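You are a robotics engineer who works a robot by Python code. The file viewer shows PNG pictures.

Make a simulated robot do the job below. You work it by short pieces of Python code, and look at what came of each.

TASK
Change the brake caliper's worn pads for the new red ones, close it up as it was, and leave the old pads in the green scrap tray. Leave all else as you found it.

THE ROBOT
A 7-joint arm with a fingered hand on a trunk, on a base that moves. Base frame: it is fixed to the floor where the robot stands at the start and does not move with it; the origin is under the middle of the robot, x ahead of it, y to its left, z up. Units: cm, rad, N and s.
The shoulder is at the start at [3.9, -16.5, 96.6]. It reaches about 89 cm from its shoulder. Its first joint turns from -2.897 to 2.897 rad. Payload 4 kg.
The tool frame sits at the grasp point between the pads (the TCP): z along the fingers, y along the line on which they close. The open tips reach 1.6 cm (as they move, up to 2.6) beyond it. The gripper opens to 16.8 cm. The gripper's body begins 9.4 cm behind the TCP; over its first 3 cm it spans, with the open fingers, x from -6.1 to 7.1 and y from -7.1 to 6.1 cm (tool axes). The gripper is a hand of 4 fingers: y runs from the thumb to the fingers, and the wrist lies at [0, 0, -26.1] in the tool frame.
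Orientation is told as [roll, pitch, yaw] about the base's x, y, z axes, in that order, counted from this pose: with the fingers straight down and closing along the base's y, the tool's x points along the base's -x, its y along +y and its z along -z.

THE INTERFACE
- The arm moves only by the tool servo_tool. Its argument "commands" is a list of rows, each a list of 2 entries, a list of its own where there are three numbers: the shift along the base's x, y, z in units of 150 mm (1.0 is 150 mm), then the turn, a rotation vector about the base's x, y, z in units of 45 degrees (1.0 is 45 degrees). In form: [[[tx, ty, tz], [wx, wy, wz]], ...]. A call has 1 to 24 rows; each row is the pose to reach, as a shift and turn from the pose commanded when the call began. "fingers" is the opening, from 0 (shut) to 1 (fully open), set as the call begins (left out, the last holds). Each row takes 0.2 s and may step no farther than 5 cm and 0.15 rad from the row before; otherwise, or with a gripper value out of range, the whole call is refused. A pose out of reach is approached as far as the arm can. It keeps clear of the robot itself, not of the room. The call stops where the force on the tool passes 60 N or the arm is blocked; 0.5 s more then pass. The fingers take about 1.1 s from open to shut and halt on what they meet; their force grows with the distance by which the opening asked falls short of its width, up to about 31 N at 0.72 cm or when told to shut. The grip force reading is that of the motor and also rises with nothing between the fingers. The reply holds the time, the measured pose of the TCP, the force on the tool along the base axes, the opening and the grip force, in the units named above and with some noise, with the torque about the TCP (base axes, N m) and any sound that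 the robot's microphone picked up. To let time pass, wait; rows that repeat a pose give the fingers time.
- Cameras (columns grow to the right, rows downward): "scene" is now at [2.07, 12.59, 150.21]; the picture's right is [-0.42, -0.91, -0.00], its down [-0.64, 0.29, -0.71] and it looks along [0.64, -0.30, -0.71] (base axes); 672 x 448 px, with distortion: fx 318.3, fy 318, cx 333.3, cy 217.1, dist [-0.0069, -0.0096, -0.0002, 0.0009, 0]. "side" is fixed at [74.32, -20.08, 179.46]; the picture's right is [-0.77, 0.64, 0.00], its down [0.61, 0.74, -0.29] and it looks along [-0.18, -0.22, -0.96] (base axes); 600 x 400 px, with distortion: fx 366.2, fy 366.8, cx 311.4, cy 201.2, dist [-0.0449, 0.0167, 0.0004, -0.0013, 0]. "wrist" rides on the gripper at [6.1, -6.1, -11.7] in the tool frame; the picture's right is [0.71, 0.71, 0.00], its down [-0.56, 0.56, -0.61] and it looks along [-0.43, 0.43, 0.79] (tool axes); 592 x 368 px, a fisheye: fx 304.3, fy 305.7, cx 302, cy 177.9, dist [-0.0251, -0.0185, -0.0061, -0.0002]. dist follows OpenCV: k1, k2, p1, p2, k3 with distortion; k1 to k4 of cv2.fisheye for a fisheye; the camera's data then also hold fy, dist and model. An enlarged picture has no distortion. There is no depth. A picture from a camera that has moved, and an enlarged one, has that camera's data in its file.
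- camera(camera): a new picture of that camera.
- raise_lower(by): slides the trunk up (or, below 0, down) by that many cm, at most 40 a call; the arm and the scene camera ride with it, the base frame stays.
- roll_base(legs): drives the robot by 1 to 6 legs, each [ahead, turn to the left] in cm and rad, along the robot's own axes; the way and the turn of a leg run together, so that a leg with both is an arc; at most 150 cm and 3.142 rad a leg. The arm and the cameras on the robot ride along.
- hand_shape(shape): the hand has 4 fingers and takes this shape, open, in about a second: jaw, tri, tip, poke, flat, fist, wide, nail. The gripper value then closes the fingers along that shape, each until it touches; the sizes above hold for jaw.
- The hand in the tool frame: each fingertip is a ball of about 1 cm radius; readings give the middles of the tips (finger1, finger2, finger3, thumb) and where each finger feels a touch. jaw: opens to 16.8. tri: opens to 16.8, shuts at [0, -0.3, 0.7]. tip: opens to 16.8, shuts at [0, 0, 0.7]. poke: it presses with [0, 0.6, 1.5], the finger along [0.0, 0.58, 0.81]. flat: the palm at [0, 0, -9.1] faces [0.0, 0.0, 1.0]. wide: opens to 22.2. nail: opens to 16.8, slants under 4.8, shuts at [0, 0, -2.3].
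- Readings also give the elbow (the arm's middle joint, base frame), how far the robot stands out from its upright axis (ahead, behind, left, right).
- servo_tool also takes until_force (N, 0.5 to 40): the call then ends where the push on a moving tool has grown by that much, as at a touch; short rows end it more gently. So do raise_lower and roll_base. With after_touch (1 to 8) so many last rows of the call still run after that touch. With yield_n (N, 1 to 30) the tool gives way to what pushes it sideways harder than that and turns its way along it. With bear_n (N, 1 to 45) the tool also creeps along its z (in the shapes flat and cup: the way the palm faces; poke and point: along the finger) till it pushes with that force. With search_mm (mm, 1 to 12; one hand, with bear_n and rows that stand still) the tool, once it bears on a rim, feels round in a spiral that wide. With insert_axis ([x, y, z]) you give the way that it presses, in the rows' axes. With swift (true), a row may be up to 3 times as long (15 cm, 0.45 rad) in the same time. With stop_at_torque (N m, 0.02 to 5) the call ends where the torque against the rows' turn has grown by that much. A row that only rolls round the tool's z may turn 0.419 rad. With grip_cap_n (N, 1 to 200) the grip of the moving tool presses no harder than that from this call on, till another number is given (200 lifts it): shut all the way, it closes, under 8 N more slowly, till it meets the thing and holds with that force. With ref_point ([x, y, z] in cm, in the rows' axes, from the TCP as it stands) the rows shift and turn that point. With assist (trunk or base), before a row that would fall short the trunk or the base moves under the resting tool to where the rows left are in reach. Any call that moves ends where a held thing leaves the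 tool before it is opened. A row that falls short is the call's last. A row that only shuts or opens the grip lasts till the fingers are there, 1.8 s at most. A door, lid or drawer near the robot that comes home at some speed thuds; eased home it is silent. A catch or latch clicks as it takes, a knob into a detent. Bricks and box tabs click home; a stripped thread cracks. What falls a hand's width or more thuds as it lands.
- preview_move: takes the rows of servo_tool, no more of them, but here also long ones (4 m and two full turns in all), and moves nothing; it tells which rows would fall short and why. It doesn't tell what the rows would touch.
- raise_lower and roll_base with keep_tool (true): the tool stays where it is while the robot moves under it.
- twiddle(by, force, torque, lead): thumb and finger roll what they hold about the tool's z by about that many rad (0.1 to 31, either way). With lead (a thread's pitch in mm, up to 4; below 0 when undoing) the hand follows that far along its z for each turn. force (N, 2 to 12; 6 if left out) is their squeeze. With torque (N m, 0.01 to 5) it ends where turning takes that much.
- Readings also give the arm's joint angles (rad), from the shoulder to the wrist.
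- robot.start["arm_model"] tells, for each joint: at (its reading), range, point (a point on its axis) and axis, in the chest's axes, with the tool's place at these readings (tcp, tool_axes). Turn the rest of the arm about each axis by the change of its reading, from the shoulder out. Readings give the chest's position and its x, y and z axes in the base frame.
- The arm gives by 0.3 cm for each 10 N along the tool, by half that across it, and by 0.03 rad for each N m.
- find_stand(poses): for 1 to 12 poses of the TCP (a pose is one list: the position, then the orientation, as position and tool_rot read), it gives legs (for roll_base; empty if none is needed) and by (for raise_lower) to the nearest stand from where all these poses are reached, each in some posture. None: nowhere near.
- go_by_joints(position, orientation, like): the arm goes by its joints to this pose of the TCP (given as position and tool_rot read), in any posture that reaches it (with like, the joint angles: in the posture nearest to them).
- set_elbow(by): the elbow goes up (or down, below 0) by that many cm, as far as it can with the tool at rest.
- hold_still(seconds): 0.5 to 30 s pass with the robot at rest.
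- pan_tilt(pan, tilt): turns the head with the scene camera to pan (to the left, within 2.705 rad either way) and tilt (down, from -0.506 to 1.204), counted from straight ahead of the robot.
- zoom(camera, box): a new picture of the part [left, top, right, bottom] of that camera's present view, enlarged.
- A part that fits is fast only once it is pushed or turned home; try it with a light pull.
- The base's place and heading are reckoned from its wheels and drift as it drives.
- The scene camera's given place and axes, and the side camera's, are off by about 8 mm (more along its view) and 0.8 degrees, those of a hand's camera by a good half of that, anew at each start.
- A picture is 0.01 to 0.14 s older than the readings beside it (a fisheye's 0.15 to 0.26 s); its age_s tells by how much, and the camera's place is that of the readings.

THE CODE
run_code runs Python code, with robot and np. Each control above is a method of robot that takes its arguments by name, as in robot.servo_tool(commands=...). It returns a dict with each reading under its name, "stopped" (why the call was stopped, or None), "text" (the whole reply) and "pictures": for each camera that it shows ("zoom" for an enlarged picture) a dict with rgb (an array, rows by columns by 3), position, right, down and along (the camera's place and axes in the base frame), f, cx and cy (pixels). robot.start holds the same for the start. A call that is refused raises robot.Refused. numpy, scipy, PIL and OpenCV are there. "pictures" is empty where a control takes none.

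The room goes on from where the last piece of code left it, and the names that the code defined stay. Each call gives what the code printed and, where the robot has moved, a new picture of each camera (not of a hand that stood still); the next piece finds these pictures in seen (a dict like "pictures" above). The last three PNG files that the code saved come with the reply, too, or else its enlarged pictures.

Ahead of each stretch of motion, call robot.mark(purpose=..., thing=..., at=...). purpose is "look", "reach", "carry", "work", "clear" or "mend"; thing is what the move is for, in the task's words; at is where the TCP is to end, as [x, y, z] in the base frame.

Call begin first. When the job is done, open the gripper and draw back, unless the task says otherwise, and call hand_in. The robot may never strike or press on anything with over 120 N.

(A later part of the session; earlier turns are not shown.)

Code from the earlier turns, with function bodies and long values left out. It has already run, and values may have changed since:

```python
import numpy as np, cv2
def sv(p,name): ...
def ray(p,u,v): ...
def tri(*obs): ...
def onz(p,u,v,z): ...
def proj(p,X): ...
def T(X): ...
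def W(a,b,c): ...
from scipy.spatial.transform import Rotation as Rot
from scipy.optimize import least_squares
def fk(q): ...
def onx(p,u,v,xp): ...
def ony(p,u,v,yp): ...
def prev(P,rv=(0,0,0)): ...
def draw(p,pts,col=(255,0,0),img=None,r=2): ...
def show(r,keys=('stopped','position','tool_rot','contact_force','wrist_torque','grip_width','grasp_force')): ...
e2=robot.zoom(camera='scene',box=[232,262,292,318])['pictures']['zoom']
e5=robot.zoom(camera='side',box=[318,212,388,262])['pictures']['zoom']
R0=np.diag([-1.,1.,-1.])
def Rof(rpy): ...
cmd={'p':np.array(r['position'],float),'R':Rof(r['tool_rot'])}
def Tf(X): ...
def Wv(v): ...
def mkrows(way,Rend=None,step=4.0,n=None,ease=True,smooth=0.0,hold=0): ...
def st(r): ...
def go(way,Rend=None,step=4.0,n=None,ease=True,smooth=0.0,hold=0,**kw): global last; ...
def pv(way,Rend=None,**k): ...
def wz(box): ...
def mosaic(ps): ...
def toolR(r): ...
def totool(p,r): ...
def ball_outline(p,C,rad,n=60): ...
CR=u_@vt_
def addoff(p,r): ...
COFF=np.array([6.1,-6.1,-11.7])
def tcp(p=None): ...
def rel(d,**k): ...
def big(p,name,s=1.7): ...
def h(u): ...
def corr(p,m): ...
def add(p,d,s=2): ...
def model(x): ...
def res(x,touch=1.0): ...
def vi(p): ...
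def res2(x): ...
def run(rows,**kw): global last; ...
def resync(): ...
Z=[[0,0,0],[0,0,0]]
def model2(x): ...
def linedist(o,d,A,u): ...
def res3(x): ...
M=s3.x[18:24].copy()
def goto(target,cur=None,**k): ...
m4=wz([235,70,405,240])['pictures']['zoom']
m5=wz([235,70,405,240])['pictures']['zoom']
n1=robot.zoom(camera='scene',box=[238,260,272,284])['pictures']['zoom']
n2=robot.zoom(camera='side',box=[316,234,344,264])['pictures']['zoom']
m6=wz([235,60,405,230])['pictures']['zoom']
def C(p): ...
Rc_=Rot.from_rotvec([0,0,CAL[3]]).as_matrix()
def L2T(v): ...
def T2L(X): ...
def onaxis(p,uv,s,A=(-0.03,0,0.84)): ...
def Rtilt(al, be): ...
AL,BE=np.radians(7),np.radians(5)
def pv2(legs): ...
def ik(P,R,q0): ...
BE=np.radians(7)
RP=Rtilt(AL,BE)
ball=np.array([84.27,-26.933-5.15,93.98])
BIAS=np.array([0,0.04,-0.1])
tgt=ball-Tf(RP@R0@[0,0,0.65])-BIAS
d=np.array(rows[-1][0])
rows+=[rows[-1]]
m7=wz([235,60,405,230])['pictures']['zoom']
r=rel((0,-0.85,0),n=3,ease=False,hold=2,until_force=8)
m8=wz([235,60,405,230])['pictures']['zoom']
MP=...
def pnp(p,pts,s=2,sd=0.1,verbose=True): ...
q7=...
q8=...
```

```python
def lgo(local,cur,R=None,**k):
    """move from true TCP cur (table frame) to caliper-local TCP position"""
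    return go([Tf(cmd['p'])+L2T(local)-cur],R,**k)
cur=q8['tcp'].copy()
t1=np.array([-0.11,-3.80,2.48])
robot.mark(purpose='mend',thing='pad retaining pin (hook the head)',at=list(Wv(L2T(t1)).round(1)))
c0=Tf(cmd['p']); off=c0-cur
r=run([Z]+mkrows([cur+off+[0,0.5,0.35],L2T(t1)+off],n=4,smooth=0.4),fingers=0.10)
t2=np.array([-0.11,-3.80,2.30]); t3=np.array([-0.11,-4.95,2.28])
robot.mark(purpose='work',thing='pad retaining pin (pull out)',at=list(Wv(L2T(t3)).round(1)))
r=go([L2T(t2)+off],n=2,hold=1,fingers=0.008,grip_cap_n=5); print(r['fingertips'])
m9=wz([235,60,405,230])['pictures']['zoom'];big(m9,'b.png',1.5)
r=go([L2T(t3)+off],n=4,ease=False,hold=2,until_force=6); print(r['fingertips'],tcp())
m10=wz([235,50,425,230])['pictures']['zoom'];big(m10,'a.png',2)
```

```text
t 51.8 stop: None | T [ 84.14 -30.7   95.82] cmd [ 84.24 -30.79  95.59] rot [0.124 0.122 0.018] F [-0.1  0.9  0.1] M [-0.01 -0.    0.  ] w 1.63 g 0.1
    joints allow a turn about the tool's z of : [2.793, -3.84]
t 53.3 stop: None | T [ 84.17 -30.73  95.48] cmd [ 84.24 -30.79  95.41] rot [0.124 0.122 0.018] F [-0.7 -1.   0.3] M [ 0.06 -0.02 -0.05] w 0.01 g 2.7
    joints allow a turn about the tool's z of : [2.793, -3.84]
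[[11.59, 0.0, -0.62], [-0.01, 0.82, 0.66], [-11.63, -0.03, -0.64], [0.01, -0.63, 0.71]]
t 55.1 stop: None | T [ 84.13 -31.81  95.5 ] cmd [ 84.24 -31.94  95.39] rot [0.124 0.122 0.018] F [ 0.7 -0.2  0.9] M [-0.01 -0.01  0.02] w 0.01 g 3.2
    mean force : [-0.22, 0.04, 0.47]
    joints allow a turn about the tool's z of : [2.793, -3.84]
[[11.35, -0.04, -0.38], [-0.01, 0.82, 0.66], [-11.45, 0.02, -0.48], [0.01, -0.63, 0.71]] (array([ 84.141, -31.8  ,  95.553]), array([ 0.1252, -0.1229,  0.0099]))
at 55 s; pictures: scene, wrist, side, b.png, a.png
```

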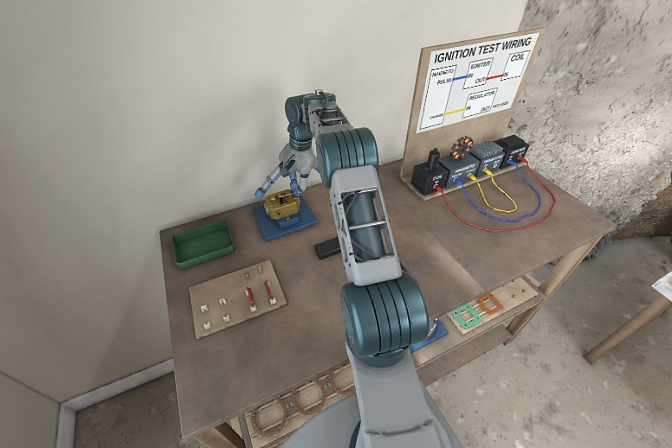

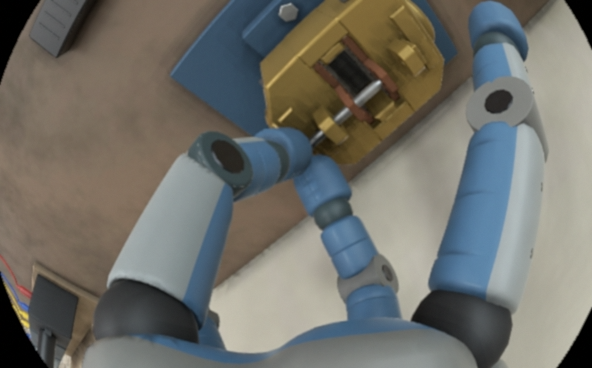

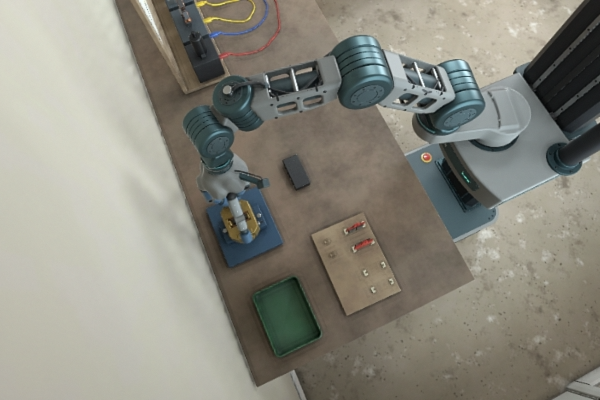

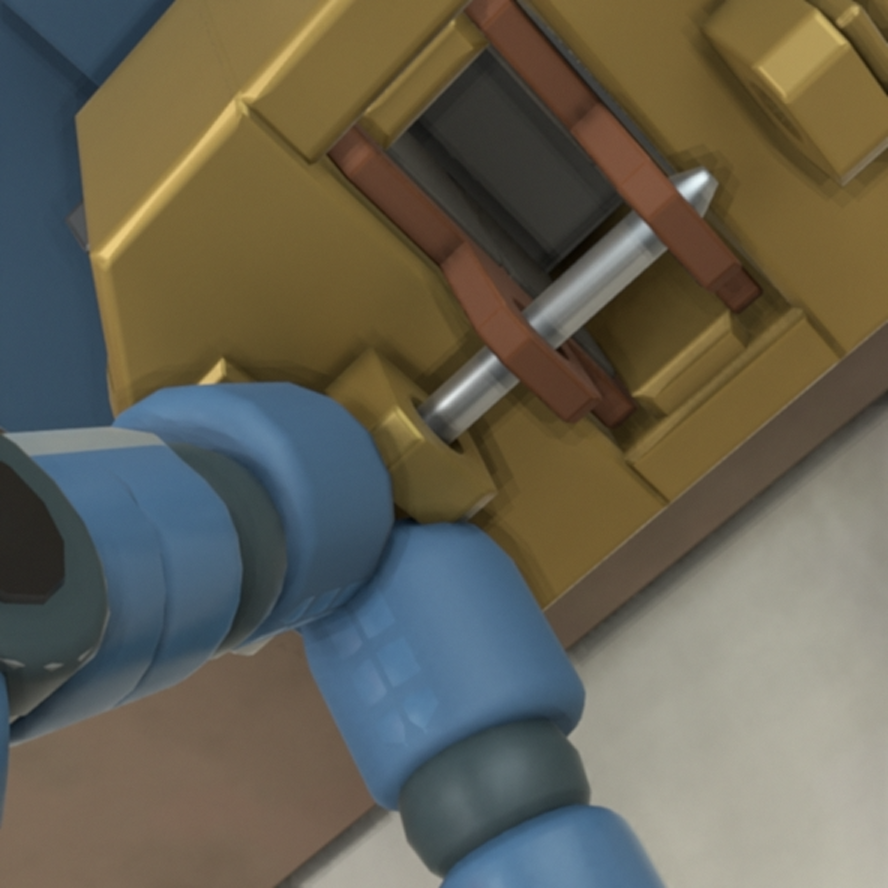

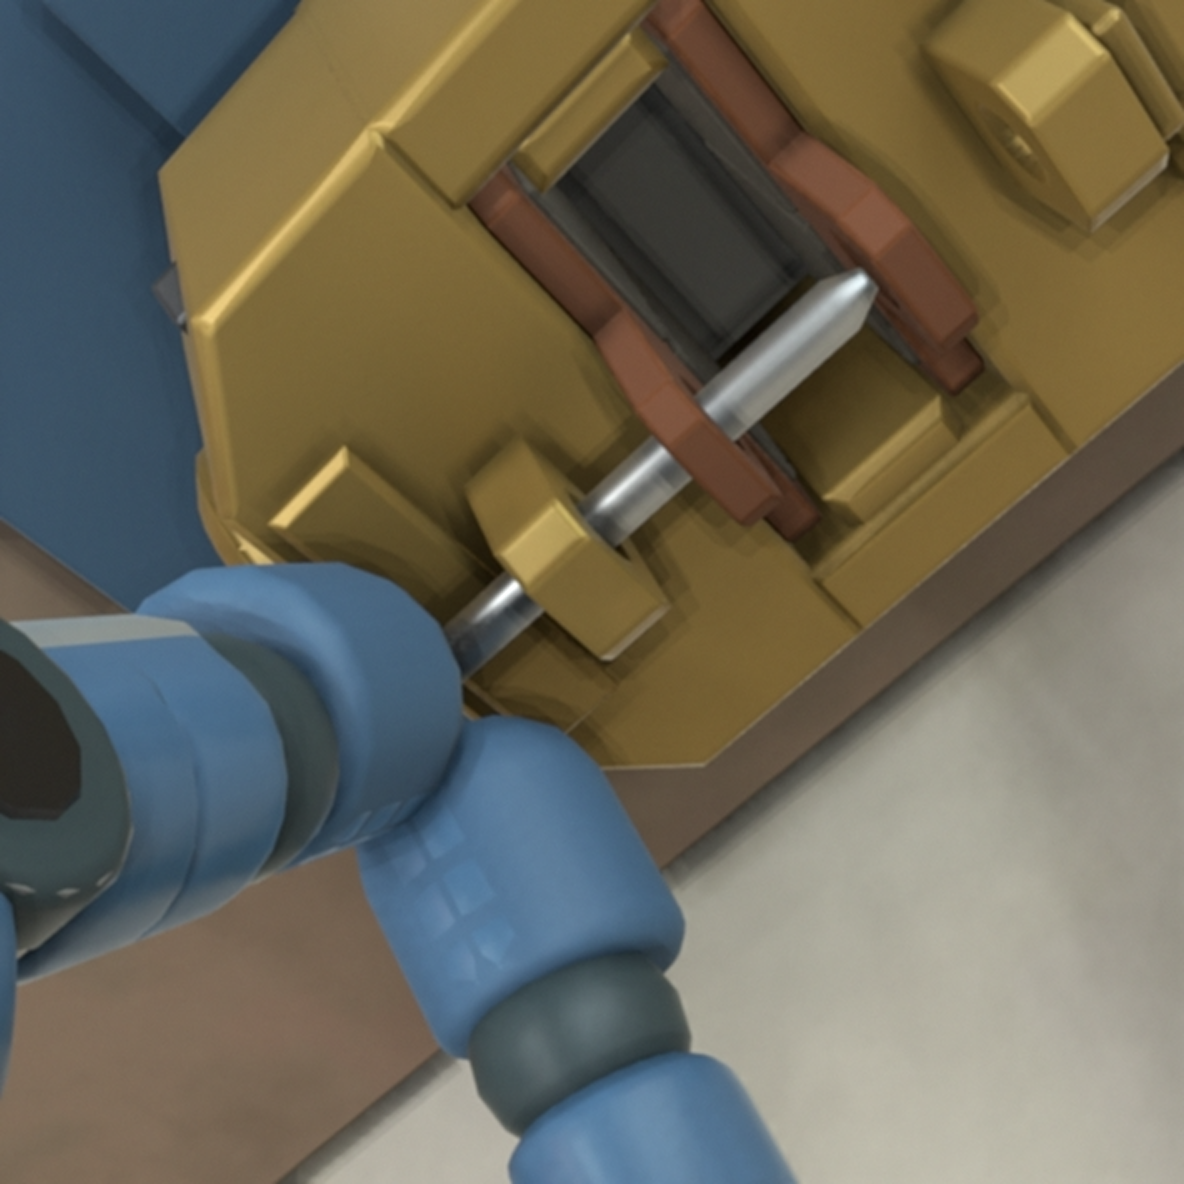

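```python
q10=pnp(m10,dict(tnR=(204,325),snR=(376,131),gRa=(345,450),gRb=(274,524),tfR=(704,765),sfR=(861,628),sfL=(1077,451),lRc=(607,657),lRd=(665,606),pnR=(462,207),pfR=(819,576),pfL=(1028,397),lLc=(1094,225),lLd=(1165,158)))
print('tip',onaxis(q10,(868,279),2,A=(-0.03,0,0.95)))
cur=q10['tcp'].copy(); off=Tf(cmd['p'])-cur; print(off)
t4=np.array([-0.03-0.08,-5.95-0.08,0.66+0.64])
robot.mark(purpose='reach',thing='pad retaining pin (head)',at=list(Wv(L2T(t4)).round(1)))
r=run([Z]+mkrows([L2T(t4+[0,0,0.9])+off,L2T(t4)+off],n=6,smooth=0.4,hold=2),fingers=0.13,until_force=3)
print(r['fingertips'],tcp())
m11=wz([235,40,435,220])['pictures']['zoom'];big(m11,'a.png',2.3)
```

```text
shift [ 0.038 -0.004  0.136] TCP [ 84.179 -31.804  95.689] local [-0.128 -4.87   2.455] res [-0.2  0.   2.   0.4  0.2  0.7  0.1 -0.1  0.8 -1.8  1.3  0.3 -2.   0.7 -0.3  0.2 -0.3 -0.1 -3.3  1.1 -2.2  1.2 -0.  -1.5  0.1 -1.1  1.7 -0.6]
tip (np.float64(0.74), np.float64(0.03))
[ 0.06558004 -0.13308569 -0.30269373]
t 57.6 stop: None | T [ 84.25 -33.04  94.38] cmd [ 84.27 -33.1   94.23] rot [0.124 0.122 0.018] F [-0.1  0.1 -0.2] M [ 0.    0.02 -0.01] w 2.18 g 0.1
    mean force : [0.11, -0.16, 0.62]
    joints allow a turn about the tool's z of : [2.793, -3.665]
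[[12.38, 0.08, -1.36], [-0.04, 2.03, 0.7], [-12.42, -0.05, -1.16], [0.01, -2.04, 0.75]] (array([ 84.291, -33.078,  94.452]), array([ 0.1269, -0.1227,  0.0077]))
at 58 s; pictures: scene, wrist, side, a.png
```

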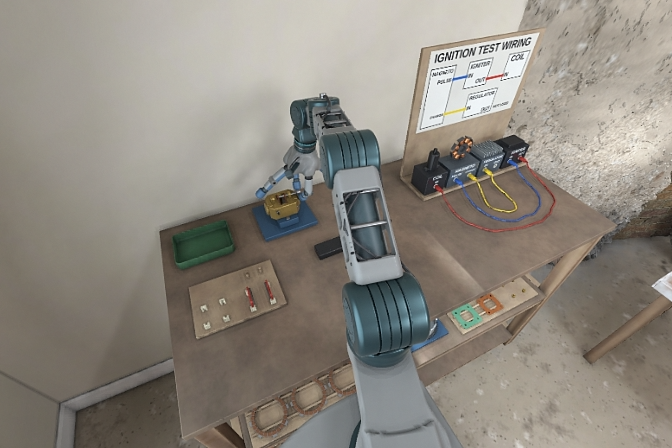

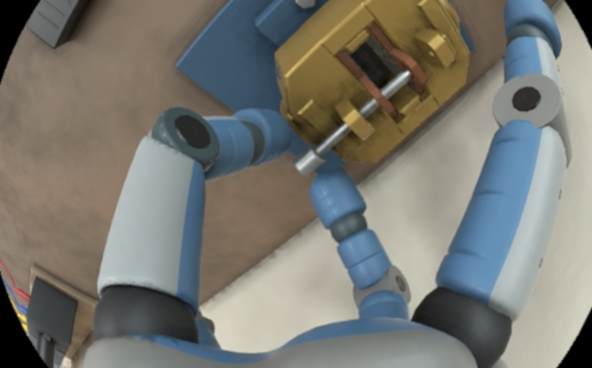

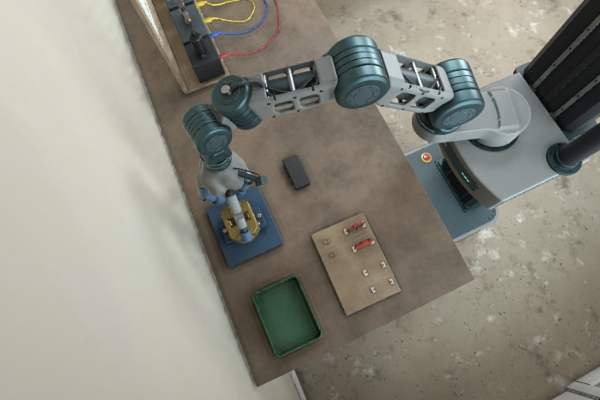

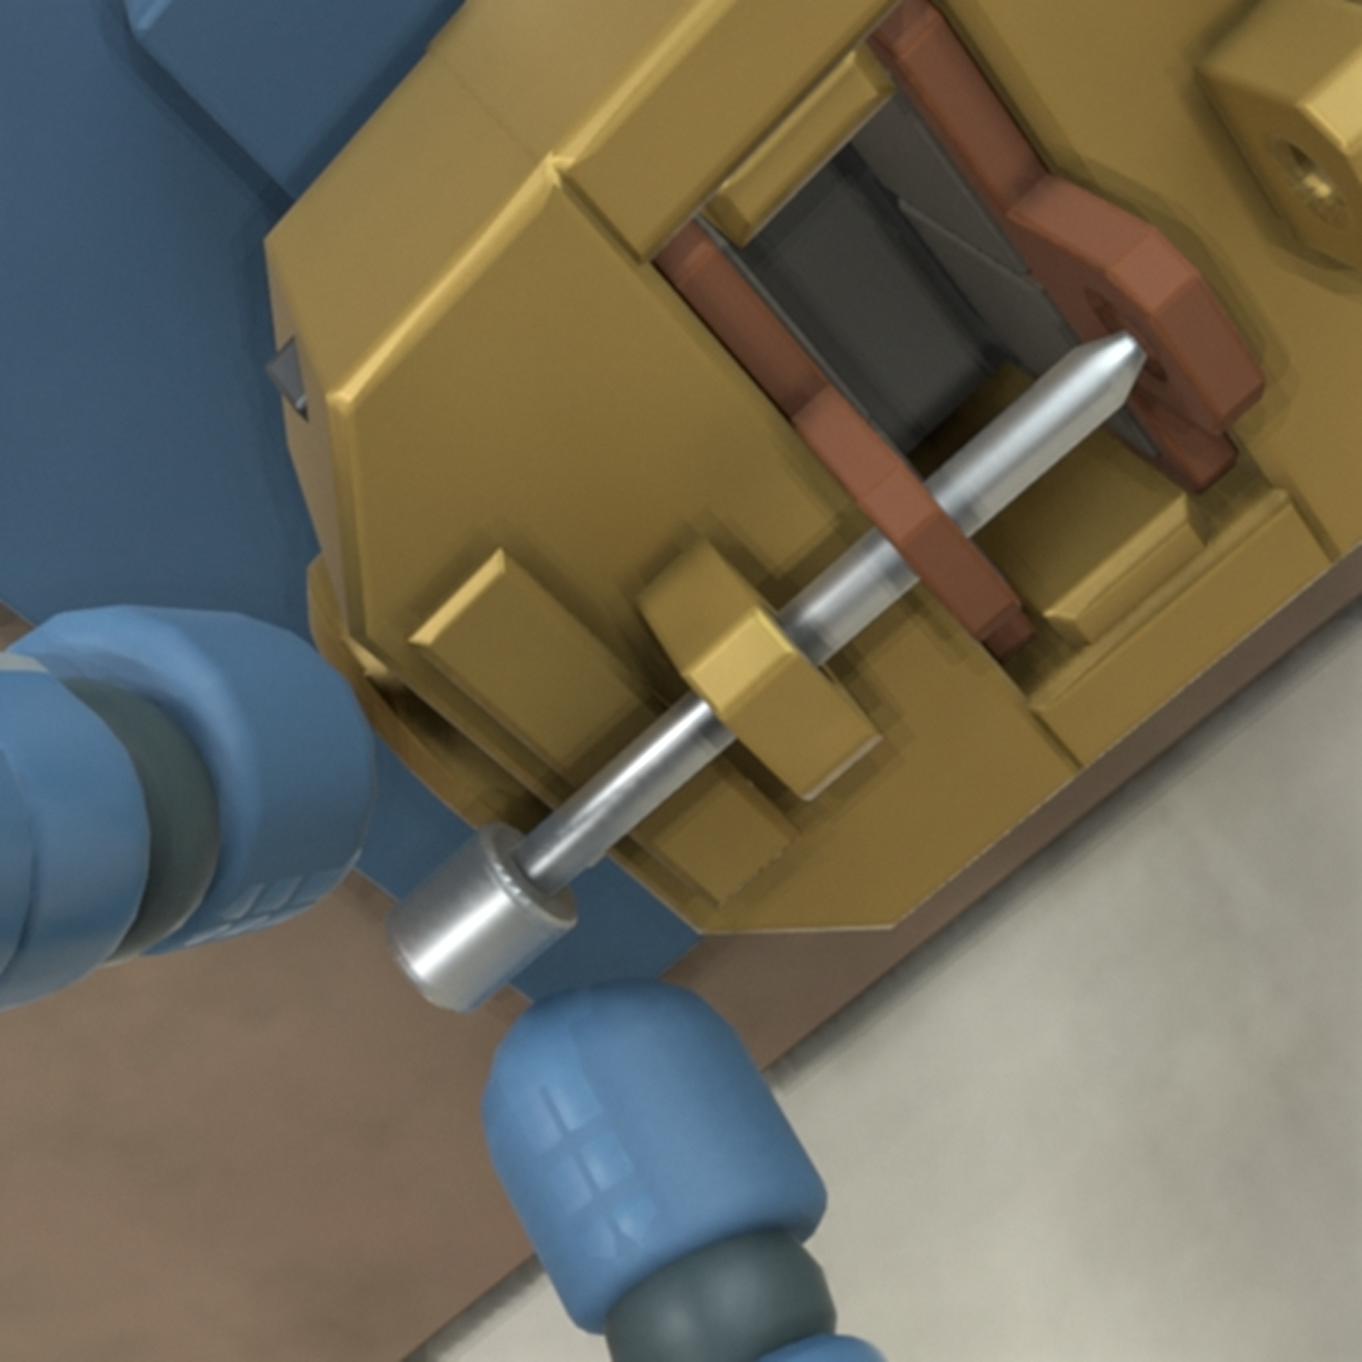

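```python
q11=pnp(m11,dict(tnR=(342,402),snR=(555,164),gRa=(500,554),gRb=(416,642),tfR=(890,928),tcfR=(703,933),sfR=(1079,774),sfL=(1336,559),lRc=(808,797),lRd=(879,739),pnR=(645,263),pfR=(1035,709),pfL=(1285,491)),s=2.3)
def toolpose(q):
    Rc=np.array([q['right'],q['down'],q['along']]).T
    R=Rc@CR.T@np.eye(3); R=R@Rot.from_rotvec(-M[3:6]).as_matrix()
    return q['position']-R@(COFF+M[:3]),R
def fitpin(q,pts,s,A0,u0,rs=0.242,rh=0.536,prior=0.15):
    """pts: (uv,'s'|'h'|'tip'|'in'|'end'); returns inner-face centre and direction (table frame)"""
    rays=[(ray(q,(uv[0]+.5)/s-.5,(uv[1]+.5)/s-.5),k) for uv,k in pts]
    def f(x):
        A=Wv(x[:3]);u=Wv([x[3],1,x[4]]);u/=np.linalg.norm(u);o_=[]
        for (o,d),k in rays:
            if k in('s','h'): o_.append((linedist(o,d,A,u)-(rs if k=='s' else rh))/0.012)
            else:
                P=A+u*dict(tip=PL,end=-1.22)[k] if k!='in' else A
                o_+=list(np.cross(P-o,d)/0.03)
        return np.r_[o_,(x[:3]-A0)/np.array(prior),(x[3:]-u0)/0.1]
    so=least_squares(f,np.r_[A0,u0],loss='soft_l1');print('res',so.fun.round(1));return so.x[:3],so.x[3:]
PL=5.78
pts=[((517,848),'s'),((548,895),'s'),((690,692),'s'),((737,738),'s'),((776,613),'s'),((820,665),'s'),((925,482),'s'),((970,538),'s'),((1079,346),'s'),((1125,403),'s'),
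 ((478,833),'h'),((400,905),'h'),((570,928),'h'),((480,1003),'h'),((1135,346),'tip'),((533,870),'in')]
A,u=fitpin(q11,pts,2.3,L2T((-0.03,-5.2,0.7)),np.array([0,0.03]),prior=(0.08,0.5,0.3))
print(T2L(A).round(3),u.round(3))
P,R=toolpose(q11); ud=np.array([u[0],1,u[1]]);ud/=np.linalg.norm(ud)
for t in (0,-0.6,-1.2): print(t,(R.T@(Wv(A+ud*t)-P)).round(2))
```

```text
shift [0.003 0.086 0.028] TCP [ 84.294 -32.992  94.48 ] local [-0.017 -6.059  1.245] res [-1.5  0.5  0.2  1.6  0.2  0.6 -0.8  0.   1.9 -1.7  2.2 -1.1  2.  -2.4  0.3  0.6 -0.3  0.5 -0.3 -1.1 -2.3  0.2 -1.5  0.1  2.2 -0.2]
res [-0.6 -1.9  0.1  0.7  1.1 -0.2  0.1  0.5 -0.5 -0.3  0.1 -0.2  0.4  0.2 -0.6  0.1 -0.4  0.9  0.2  0.4  1.9  0.4 -0.7 -1.2  1.8]
[ 0.126 -4.979  0.501] [-0.122  0.21 ]
0 [0.98 0.05 0.89]
-0.6 [0.38 0.1  0.94]
-1.2 [-0.21  0.16  1.  ]
at 58 s; pictures: none, as the robot has not moved
```

```python
def fitpin2(q,pts,s,A0,u0,extra,rs=0.242,rh=0.536):
    rays=[(ray(q,(uv[0]+.5)/s-.5,(uv[1]+.5)/s-.5),k) for uv,k in pts]
    def f(x):
        A=Wv(x[:3]);u=Wv([x[3],1,x[4]]);u/=np.linalg.norm(u);o_=[]
        for (o,d),k in rays:
            if k in('s','h'): o_.append((linedist(o,d,A,u)-(x[6] if k=='s' else x[7]))/0.015)
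            else:
                P=A+u*dict(tip=x[5],end=-1.22)[k] if k!='in' else A
                o_+=list(np.cross(P-o,d)/0.03)
        return np.r_[o_,(x[5]-PL)/0.1,(x[6]-rs)/0.01,(x[7]-rh)/0.01,extra(x[:3],Tf(u))]
    so=least_squares(f,np.r_[A0,u0,PL,rs,rh],loss='soft_l1');print('res',so.fun.round(1),'L,r',so.x[5:].round(3));return so.x[:3],so.x[3:5]
def ex1(A,u):
    a=T2L(A);ul=Rc_.T@u;p=a+ul*(-2.6-a[1])/ul[1];p2=a+ul*(-1-a[1])/ul[1]
    return [(p[0]+0.02)/0.04,(p[2]-0.78)/0.05,(p2[0]+0.02)/0.04]
A,u=fitpin2(q11,pts,2.3,L2T((-0.03,-5.2,0.7)),np.array([0,0.03]),ex1)
print(T2L(A).round(3),u.round(3))
ud=np.array([u[0],1,u[1]]);ud/=np.linalg.norm(ud)
for t in (0,-0.6,-1.2): print(t,(R.T@(Wv(A+ud*t)-P)).round(2))
```

```text
res [-0.9 -1.9 -0.   0.4  1.  -0.1  0.4  0.7  0.1  0.2  0.1 -0.6  0.3 -0.2 -0.2 -0.  -0.1  0.3  0.4  0.  -0.7  0.5 -0.3  0.6 -0.3 -0.9] L,r [5.709 0.247 0.533]
[ 0.091 -4.941  0.554] [-0.042  0.091]
0 [1.02 0.02 0.83]
-0.6 [0.42 0.04 0.82]
-1.2 [-0.18  0.05  0.8 ]
at 58 s; pictures: none, as the robot has not moved
```

```python
RP2=Rtilt(np.radians(12),np.radians(9))
ballT=A+ud*(-0.74)+np.array([0,0,-0.06])
tT=ballT-Tf(RP2@R0@[0,0,0.7]); off=Tf(cmd['p'])-q11['tcp']
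print(T2L(ballT),T2L(tT),off)
print(pv2([(tT+off,RP2)]+[(tT+off+[0,-k,0],RP2) for k in (1,2,3,4,5)]+[(tT+off+[-4,-5,3],RP2)]))
r=go([tT+off],RP2,n=3,hold=1,until_force=4)
r=run([Z],fingers=0.03,grip_cap_n=9)
print(r['fingertips'],tcp())
m12=wz([235,40,435,220])['pictures']['zoom'];big(m12,'a.png',2)
```

```text
[ 0.11811146 -5.67714431  0.42709388] [ 0.01035997 -5.82220909  1.10336737] [-0.027057   -0.10431438 -0.24770222]
every row is in reach
t 58.9 stop: None | T [ 84.12 -32.75  94.27] cmd [ 84.29 -32.86  94.09] rot [0.159 0.211 0.034] F [ 0.1 -0.2 -0.6] M [-0.02  0.01  0.02] w 2.18 g 0.1
    joints allow a turn about the tool's z of : [2.793, -3.84]
t 60.2 stop: None | T [ 84.12 -32.75  94.29] cmd [ 84.29 -32.86  94.09] rot [0.161 0.211 0.034] F [ 0.2 -1.1 -0.6] M [-0.04 -0.03  0.  ] w 0.99 g 9.0
    mean force : [0.19, 0.03, -0.15]
    touch : [None, [-0.02, 0.49, 0.53], None, [0.01, -0.46, 0.56]]
    joints allow a turn about the tool's z of : [2.793, -3.84]
[[11.23, 0.02, -0.28], [0.01, 1.27, 0.54], [-11.07, 0.03, -0.19], [0.07, -1.19, 0.55]] (array([ 84.23 , -32.884,  94.379]), array([ 0.2104, -0.156 ,  0.017 ]))
at 60 s; pictures: scene, wrist, side, a.png
```

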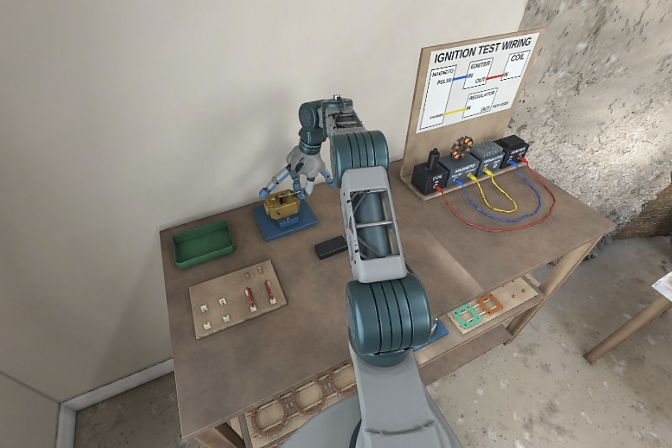

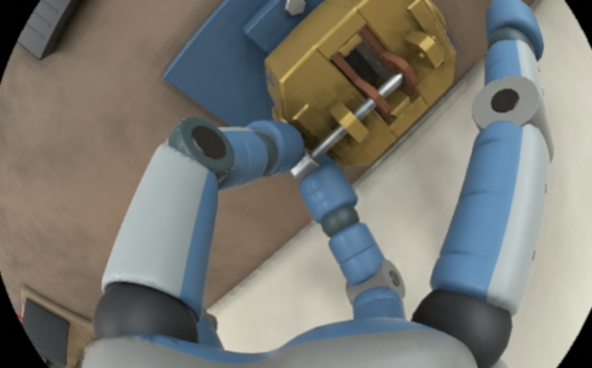

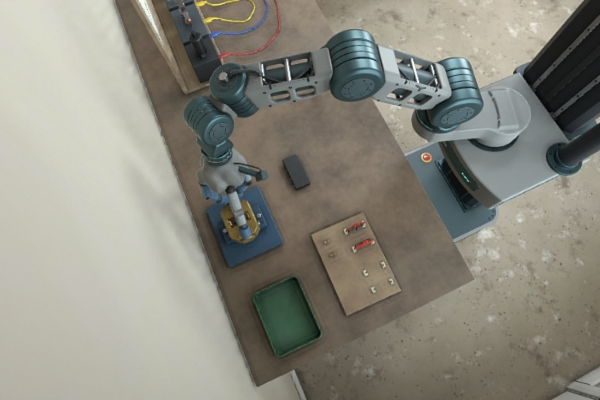

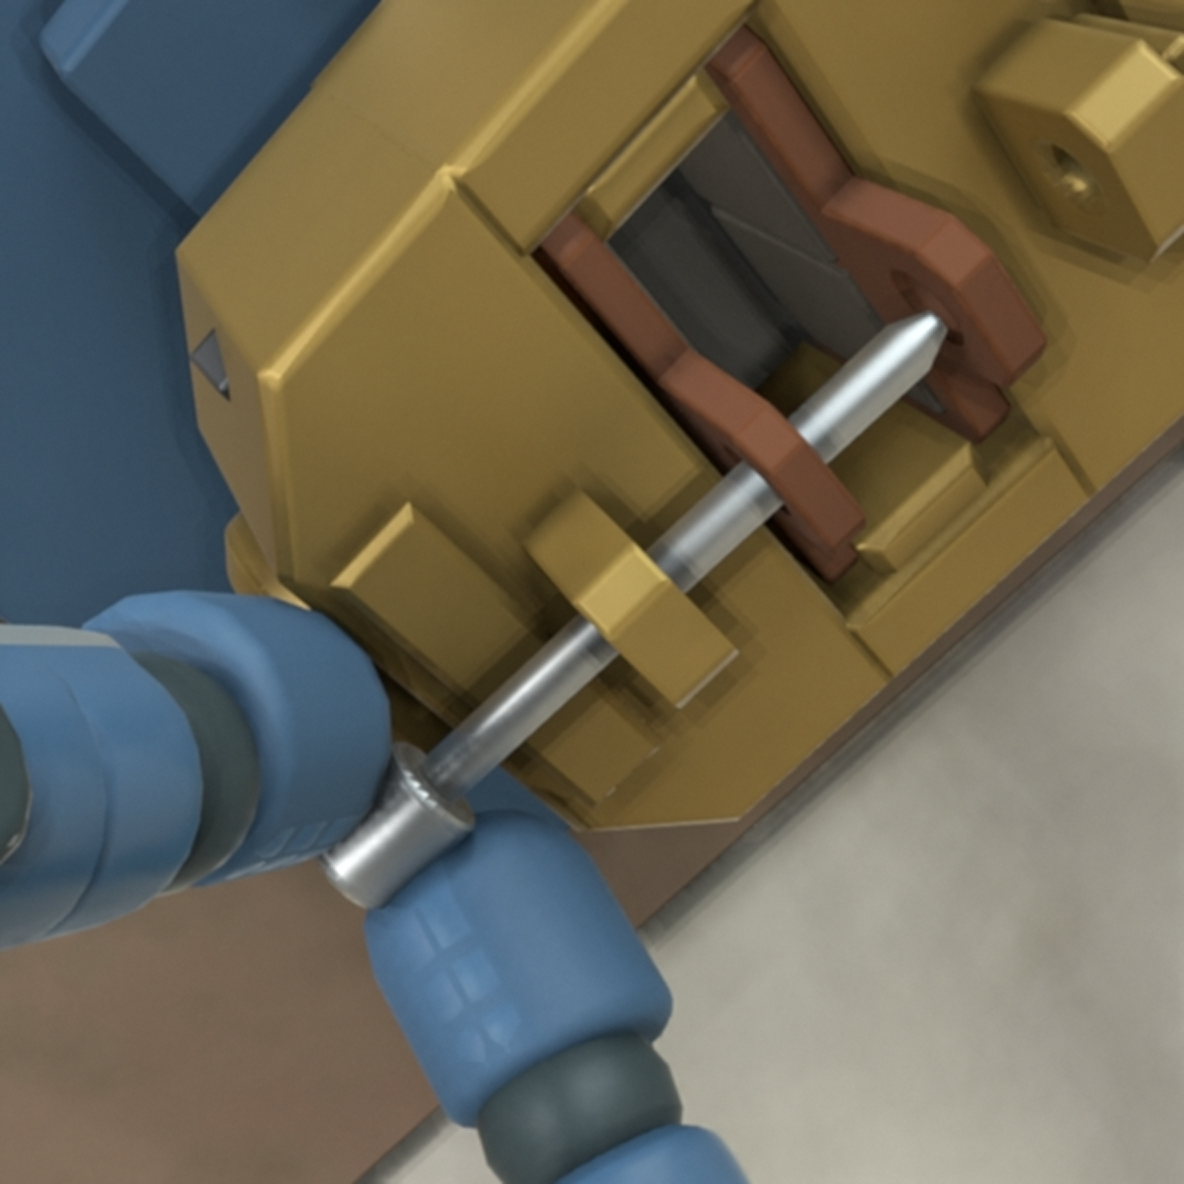

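```python
q12=pnp(m12,dict(tnR=(272,378),snR=(449,175),gRa=(408,506),gRb=(336,585),tfR=(739,820),tcfR=(581,830),sfR=(891,677),sfL=(1092,494),lRc=(680,707),lRd=(737,653),pnR=(527,254),pfR=(849,628),pfL=(1048,440)),s=2)
pts=[((424,758),'s'),((463,797),'s'),((578,615),'s'),((617,657),'s'),((644,551),'s'),((686,592),'s'),((788,418),'s'),((827,462),'s'),((888,326),'s'),((927,373),'s'),((938,323),'tip'),((443,779),'in')]
P,R=toolpose(q12)
def ex2(A,u):
    a=R.T@(Wv(A)-P);ut=R.T@Wv(u);c=a-ut*a[0]/ut[0]
    return [(c[1]-0.015)/0.04,(c[2]-0.54)/0.04]+ex1(A,u)
A,u=fitpin2(q12,pts,2,L2T((-0.03,-5.0,0.6)),np.array([0,0.05]),ex2)
ud=np.array([u[0],1,u[1]]);ud/=np.linalg.norm(ud)
print(T2L(A).round(3),u.round(3),'in tool',(R.T@(Wv(A)-P)).round(2),(R.T@Wv(ud)).round(3))
d=-ud*4.4; d[2]*=0.8; d[0]*=0.6
robot.mark(purpose='work',thing='pad retaining pin (pull out)',at=list(Wv(Tf(cmd['p'])+d).round(1)))
r=rel(d,n=10,ease=False,hold=2,until_force=5); print(r['fingertips'],tcp())
m13=wz([235,20,455,220])['pictures']['zoom'];big(m13,'a.png',2)
```

```text
shift [0.05  0.146 0.003] TCP [ 84.28  -32.738  94.382] local [-0.031 -5.804  1.147] res [-1.8  0.9  0.6  0.3  0.3  0.9 -0.2 -0.1  0.3 -1.8  1.7 -1.   0.7  0.1  0.1  0.8 -0.8 -0.5 -0.2 -1.  -2.9  1.   0.   0.   2.9 -1. ]
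res [ 0.4  0.2 -0.1  0.6  0.9 -0.2  0.2 -0.7 -0.4  0.4 -0.3 -0.5 -0.2  0.1 -0.2  0.2 -1.3  0.9  0.  -1.3  0.4  0.4  0.3  0.1] L,r [5.65  0.251 0.536]
[ 0.013 -4.895  0.653] [-0.012  0.062] in tool [ 0.79 -0.04  0.67] [ 0.989 -0.001  0.147]
t 62.8 stop: None | T [ 84.34 -37.13  94.12] cmd [ 84.33 -37.25  93.87] rot [0.161 0.21  0.034] F [ 0.4 -0.2  0.2] M [0.04 0.   0.01] w 0.99 g 8.8
    mean force : [-0.05, 0.23, 0.55]
    touch : [None, [0.0, 0.44, 0.47], None, [0.0, -0.54, 0.61]]
    joints allow a turn about the tool's z of : [2.618, -3.491]
[[9.78, -0.05, 0.41], [0.01, 1.27, 0.54], [-10.93, -0.11, -0.04], [0.07, -1.19, 0.55]] (array([ 84.319, -37.181,  94.197]), array([ 0.2113, -0.1571,  0.0181]))
at 63 s; pictures: scene, wrist, side, a.png
```

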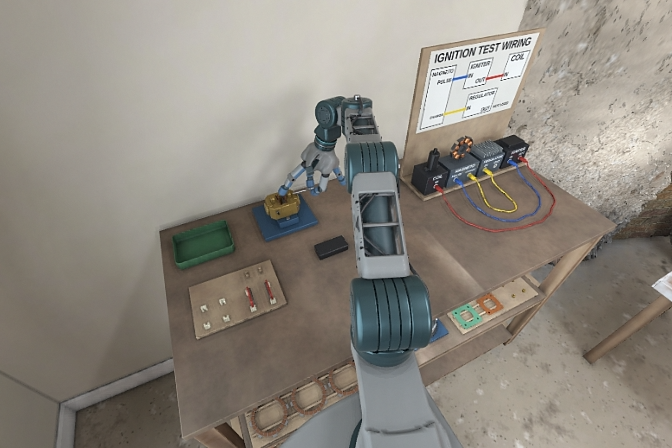

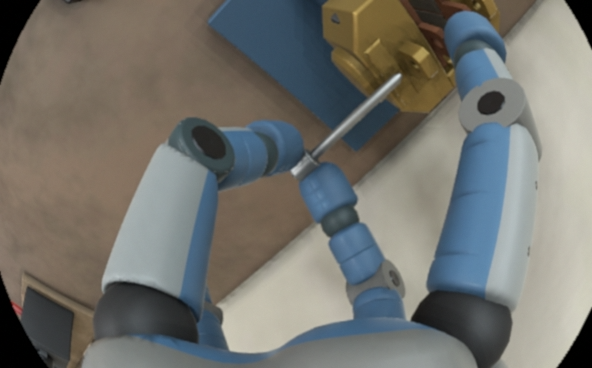

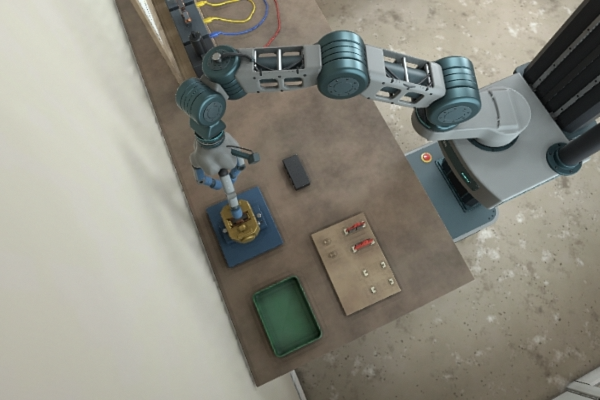

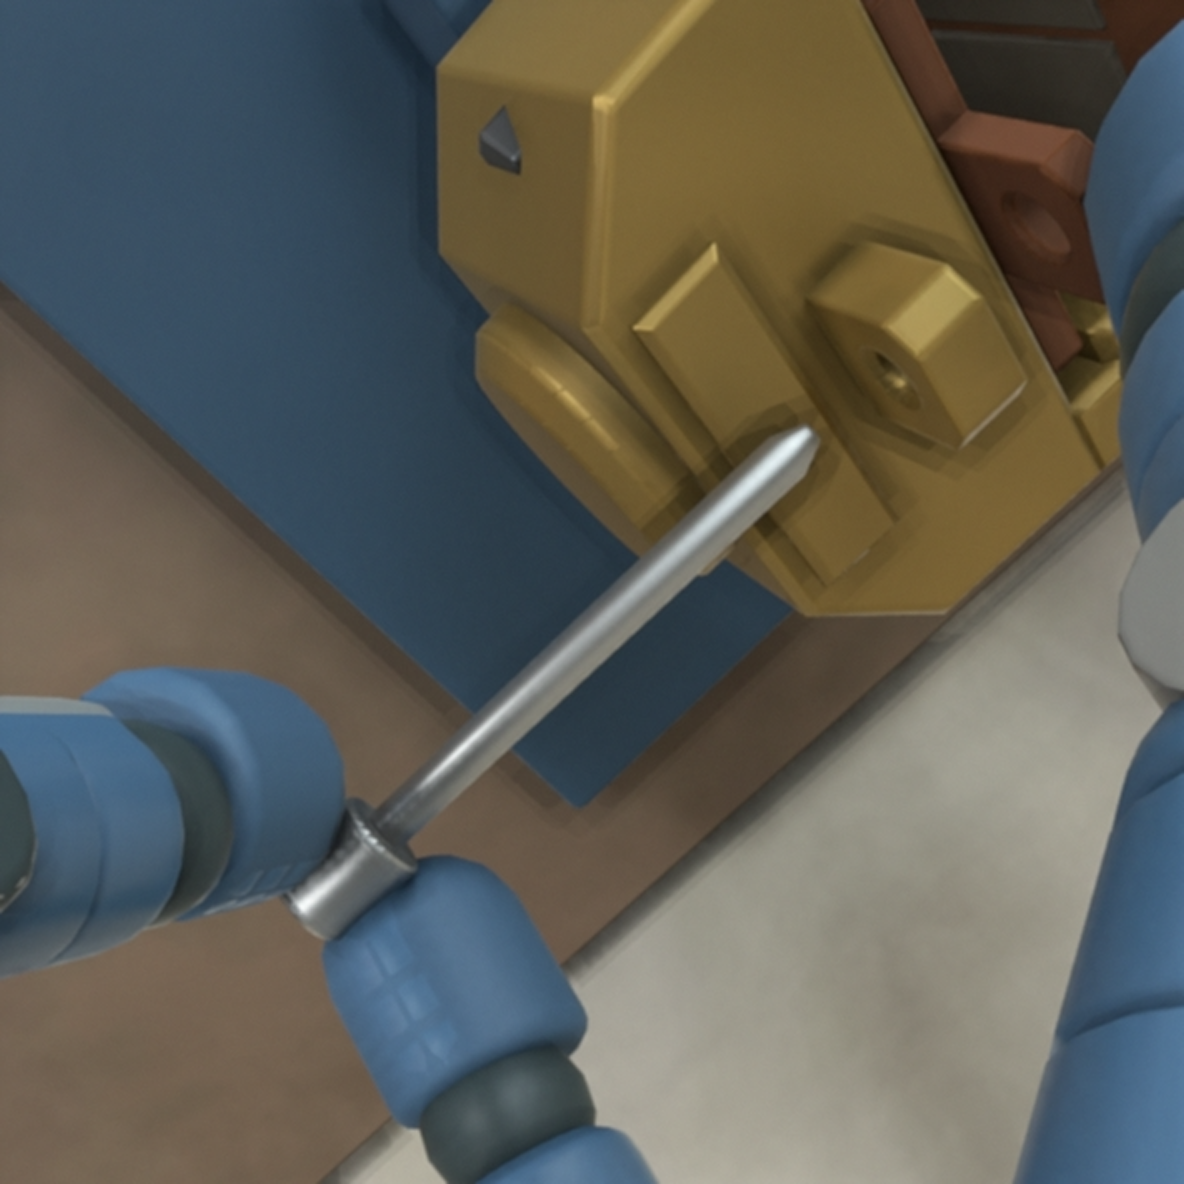

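```python
a=robot.zoom(camera='scene',box=[258,170,338,226])['pictures']['zoom']
b=robot.zoom(camera='side',box=[200,170,280,240])['pictures']['zoom']
c=wz([400,0,520,110])['pictures']['zoom']
big(a,'a.png',1.6);big(b,'b.png',1.6);big(c,'c.png',1.3)
```

```text
at 63 s; pictures: a.png, b.png, c.png
```

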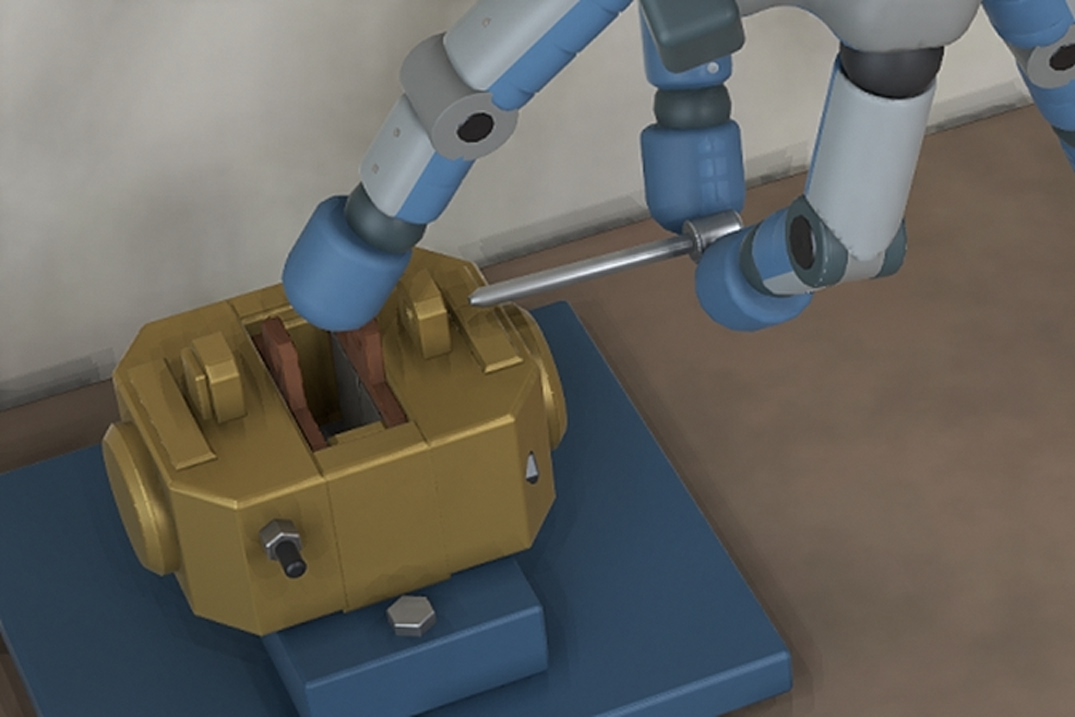

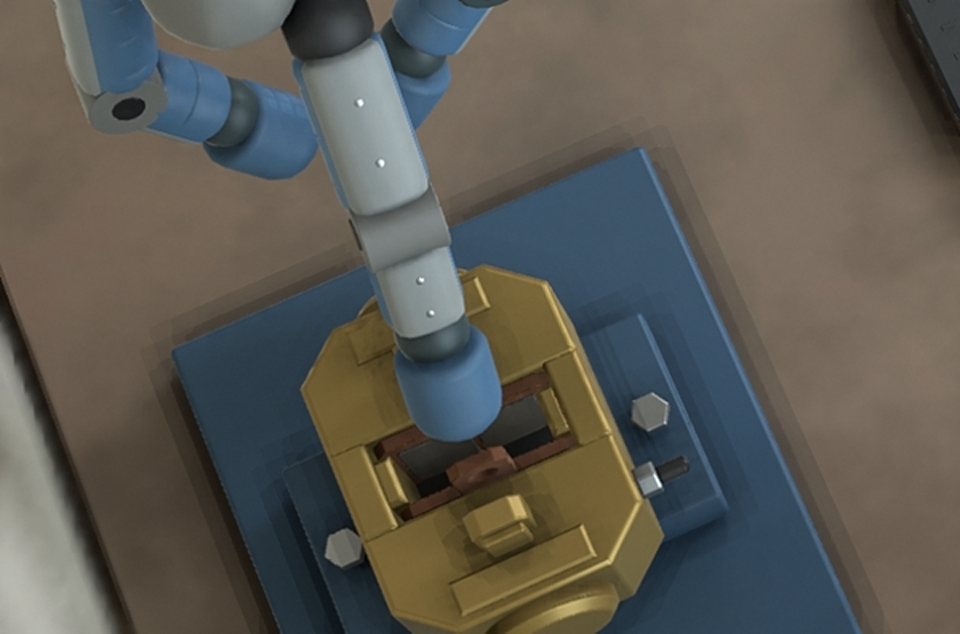

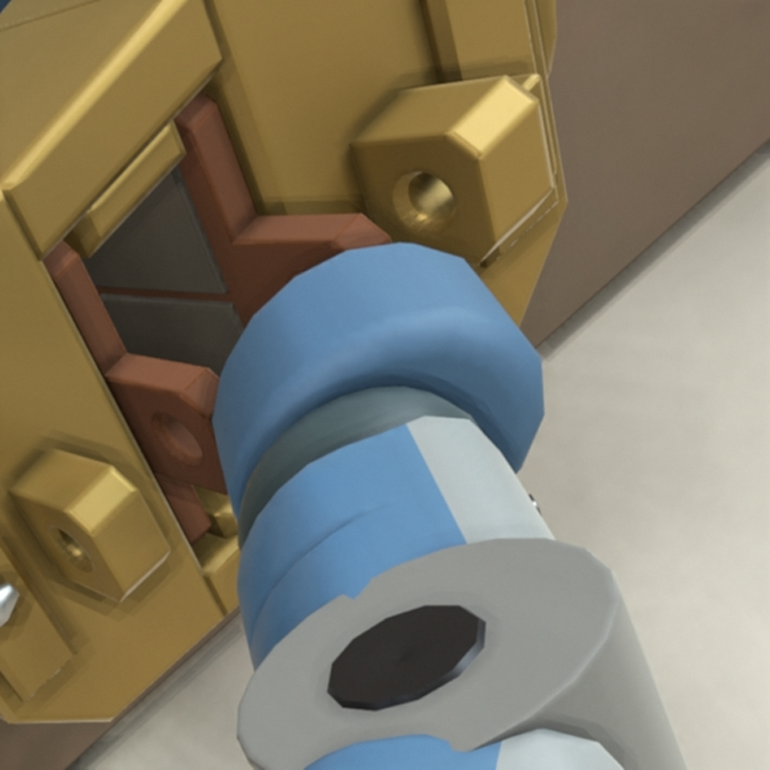

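```python
q13=pnp(m13,dict(tnR=(602,102),tcR=(595,324),gRa=(712,246),gRb=(640,328),tfR=(947,613),tcfR=(808,614),sfR=(1105,467),lRc=(961,444),lRd=(1024,382),pfR=(1072,402)),s=2)
def onplane(q,uv,s,axis,val):
    o,d=ray(q,(uv[0]+.5)/s-.5,(uv[1]+.5)/s-.5);o=T2L(Tf(o));d=Rc_.T@Tf(d);return (o+d*(val-o[axis])/d[axis]).round(3)
print('lug R hole',onplane(q13,(889,377),2,1,-2.89),'csk ends',onplane(q13,(864,345),2,1,-2.89),onplane(q13,(918,407),2,1,-2.89))
print('pad R hole',onplane(q13,(1037,225),2,1,-1.22),onplane(q13,(1003,192),2,1,-1.22),onplane(q13,(1069,255),2,1,-1.22))
print('lug L hole',onplane(q12,(1069,178),2,1,2.2),'pad L hole',onplane(q12,(928,306),2,1,0.78))
def pnp6(p,pts,s):
    X=np.array([Wv(L2T(MP[k])) for k in pts]);uv=(np.array(list(pts.values()),float)+.5)/s-.5
    def mk(d):
        qq=dict(p);qq['position']=p['position']+Wv(d);return qq
    so=least_squares(lambda d:np.r_[(proj(mk(d),X)-uv).ravel(),d/1.0],np.zeros(3));print(so.x.round(2),so.fun.round(1));return so.x
dsc=pnp6(a,dict(tnL=(237,505),tnR=(513,422),snL=(325,479),snR=(426,447),bolt=(411,610),tfL=(146,324)),1.6)
dsd=pnp6(b,dict(tnL=(637,503),tnR=(547,283),snL=(609,437),snR=(573,350),bolt=(651,411),tfR=(302,389),sfR=(331,455)),1.6)
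def SC(p): q=dict(p);q['position']=p['position']+Wv(dsc);return q
def SD(p): q=dict(p);q['position']=p['position']+Wv(dsd);return q
P,R=toolpose(q13); wfull=C(seen['wrist']); wfull['position']=q13['position']
X,e=tri((SC(a),801/1.6,241/1.6),(wfull,207,139));print('thumb knuckle',(R.T@(X-P)).round(2),e)
X,e=tri((SC(a),470/1.6,301/1.6),(q13,812/2,433/2));print('pin tip in tool',(R.T@(X-P)).round(2),e,T2L(Tf(X)))
X,e=tri((SC(a),693/1.6,243/1.6),(q13,392/2,827/2));print('pin inner face in tool',(R.T@(X-P)).round(2),e)
print('cradle',[Tf(tri((SC(n1),u[0]/1.5,u[1]/1.5),(SD(n2),v[0]/1.5,v[1]/1.5))[0]).round(2) for u,v in [((320,365),(504,403)),((611,264),(390,149))]])
print('pad ears',[Tf(tri((SC(e2),*u),(SD(e5),*v))[0]).round(2) for u,v in [((376,163),(325,97)),((227,217),(390,233))]])
```

```text
shift [-0.044  0.043 -0.059] TCP [ 84.275 -37.138  94.138] local [ -0.056 -10.204   0.903] res [ 0.6 -0.9 -2.1  1.6  1.5 -0.3 -0.6 -1.3 -0.7 -1.5  1.2 -0.6 -2.7  1.9  1.3 -1.   0.2  1.4 -0.6  6.4]
lug R hole [-0.053 -2.89   0.905] csk ends [-0.428 -2.89   0.791] [ 0.258 -2.89   1.134]
pad R hole [-0.137 -1.22   0.933] [-0.459 -1.22   0.659] [ 0.15  -1.22   1.198]
lug L hole [0.012 2.2   0.804] pad L hole [-0.116  0.78   0.881]
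[ 0.5  -0.54  1.15] [ 0.6 -0.1 -0.8 -0.3 -0.5 -0.3  1.2  0.  -1.5  1.7  1.  -1.1  0.5 -0.5  1.2]
[-0.1  -0.63  0.06] [ 0.9 -0.2 -0.3  0.7  0.3 -2.   1.   0.6 -1.5  1.4  0.3 -1.1 -0.9  0.6 -0.1 -0.6  0.1]
thumb knuckle [ 1.5  -5.26 -4.83] [0.12, 0.12]
pin tip in tool [ 6.4  -0.11  1.33] [0.06, 0.06] [-0.15551436 -3.66967265  0.92526923]
pin inner face in tool [ 1.08 -0.44 -0.06] [0.07, 0.07]
cradle [array([ 66.43, -10.58,  87.29]), array([ 66.38, -14.15,  87.31])]
pad ears [array([ 58.43, -14.45,  91.32]), array([58.49, -9.81, 91.28])]
at 63 s; pictures: none, as the robot has not moved
```

```python
off=Tf(cmd['p'])-q13['tcp']; print(off)
RC=Rtilt(np.radians(6.5),0)
robot.mark(purpose='carry',thing='pad retaining pin',at=list(W(66.4,-15.7,87.9).round(1)))
r=go([np.array(p)+off for p in [(84.0,-37.2,97.6),(77,-29,97.6),(67.5,-17,94),(66.4,-15.7,91.5),(66.4,-15.7,89.3)]],RC,step=3.2,smooth=2.5,hold=2)
print(r['fingertips'],tcp())
w1=wz([255,20,455,220])['pictures']['zoom'];big(w1,'a.png',2)
a=robot.zoom(camera='scene',box=[230,250,300,300])['pictures']['zoom'];big(a,'b.png',1.6)
```

```text
[ 0.05088816 -0.11321838 -0.26521427]
t 63.3 stop: None | T [ 84.3  -37.33  94.81] cmd [ 66.45 -15.81  89.03] rot [0.158 0.201 0.033] F [-0.9  0.4 -0.4] M [-0.02 -0.01  0.01] w 0.99 g 9.1
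    touch : [None, [-0.05, 0.52, 0.37], None, [-0.03, -0.5, 0.66]]
    out of reach, approached as far as the arm can : row 1 (row 1: the arm can't take that pose from this posture; short by 0.9 cm and 0.0 rad)
    joints allow a turn about the tool's z of : [2.618, -3.491]
[[9.78, -0.05, 0.41], [-0.01, 1.18, 0.56], [-10.93, -0.11, -0.04], [0.07, -1.19, 0.55]] (array([ 84.021, -37.324,  94.832]), array([ 0.2024, -0.1565,  0.0167]))
at 63 s; pictures: scene, wrist, side, a.png, b.png
```

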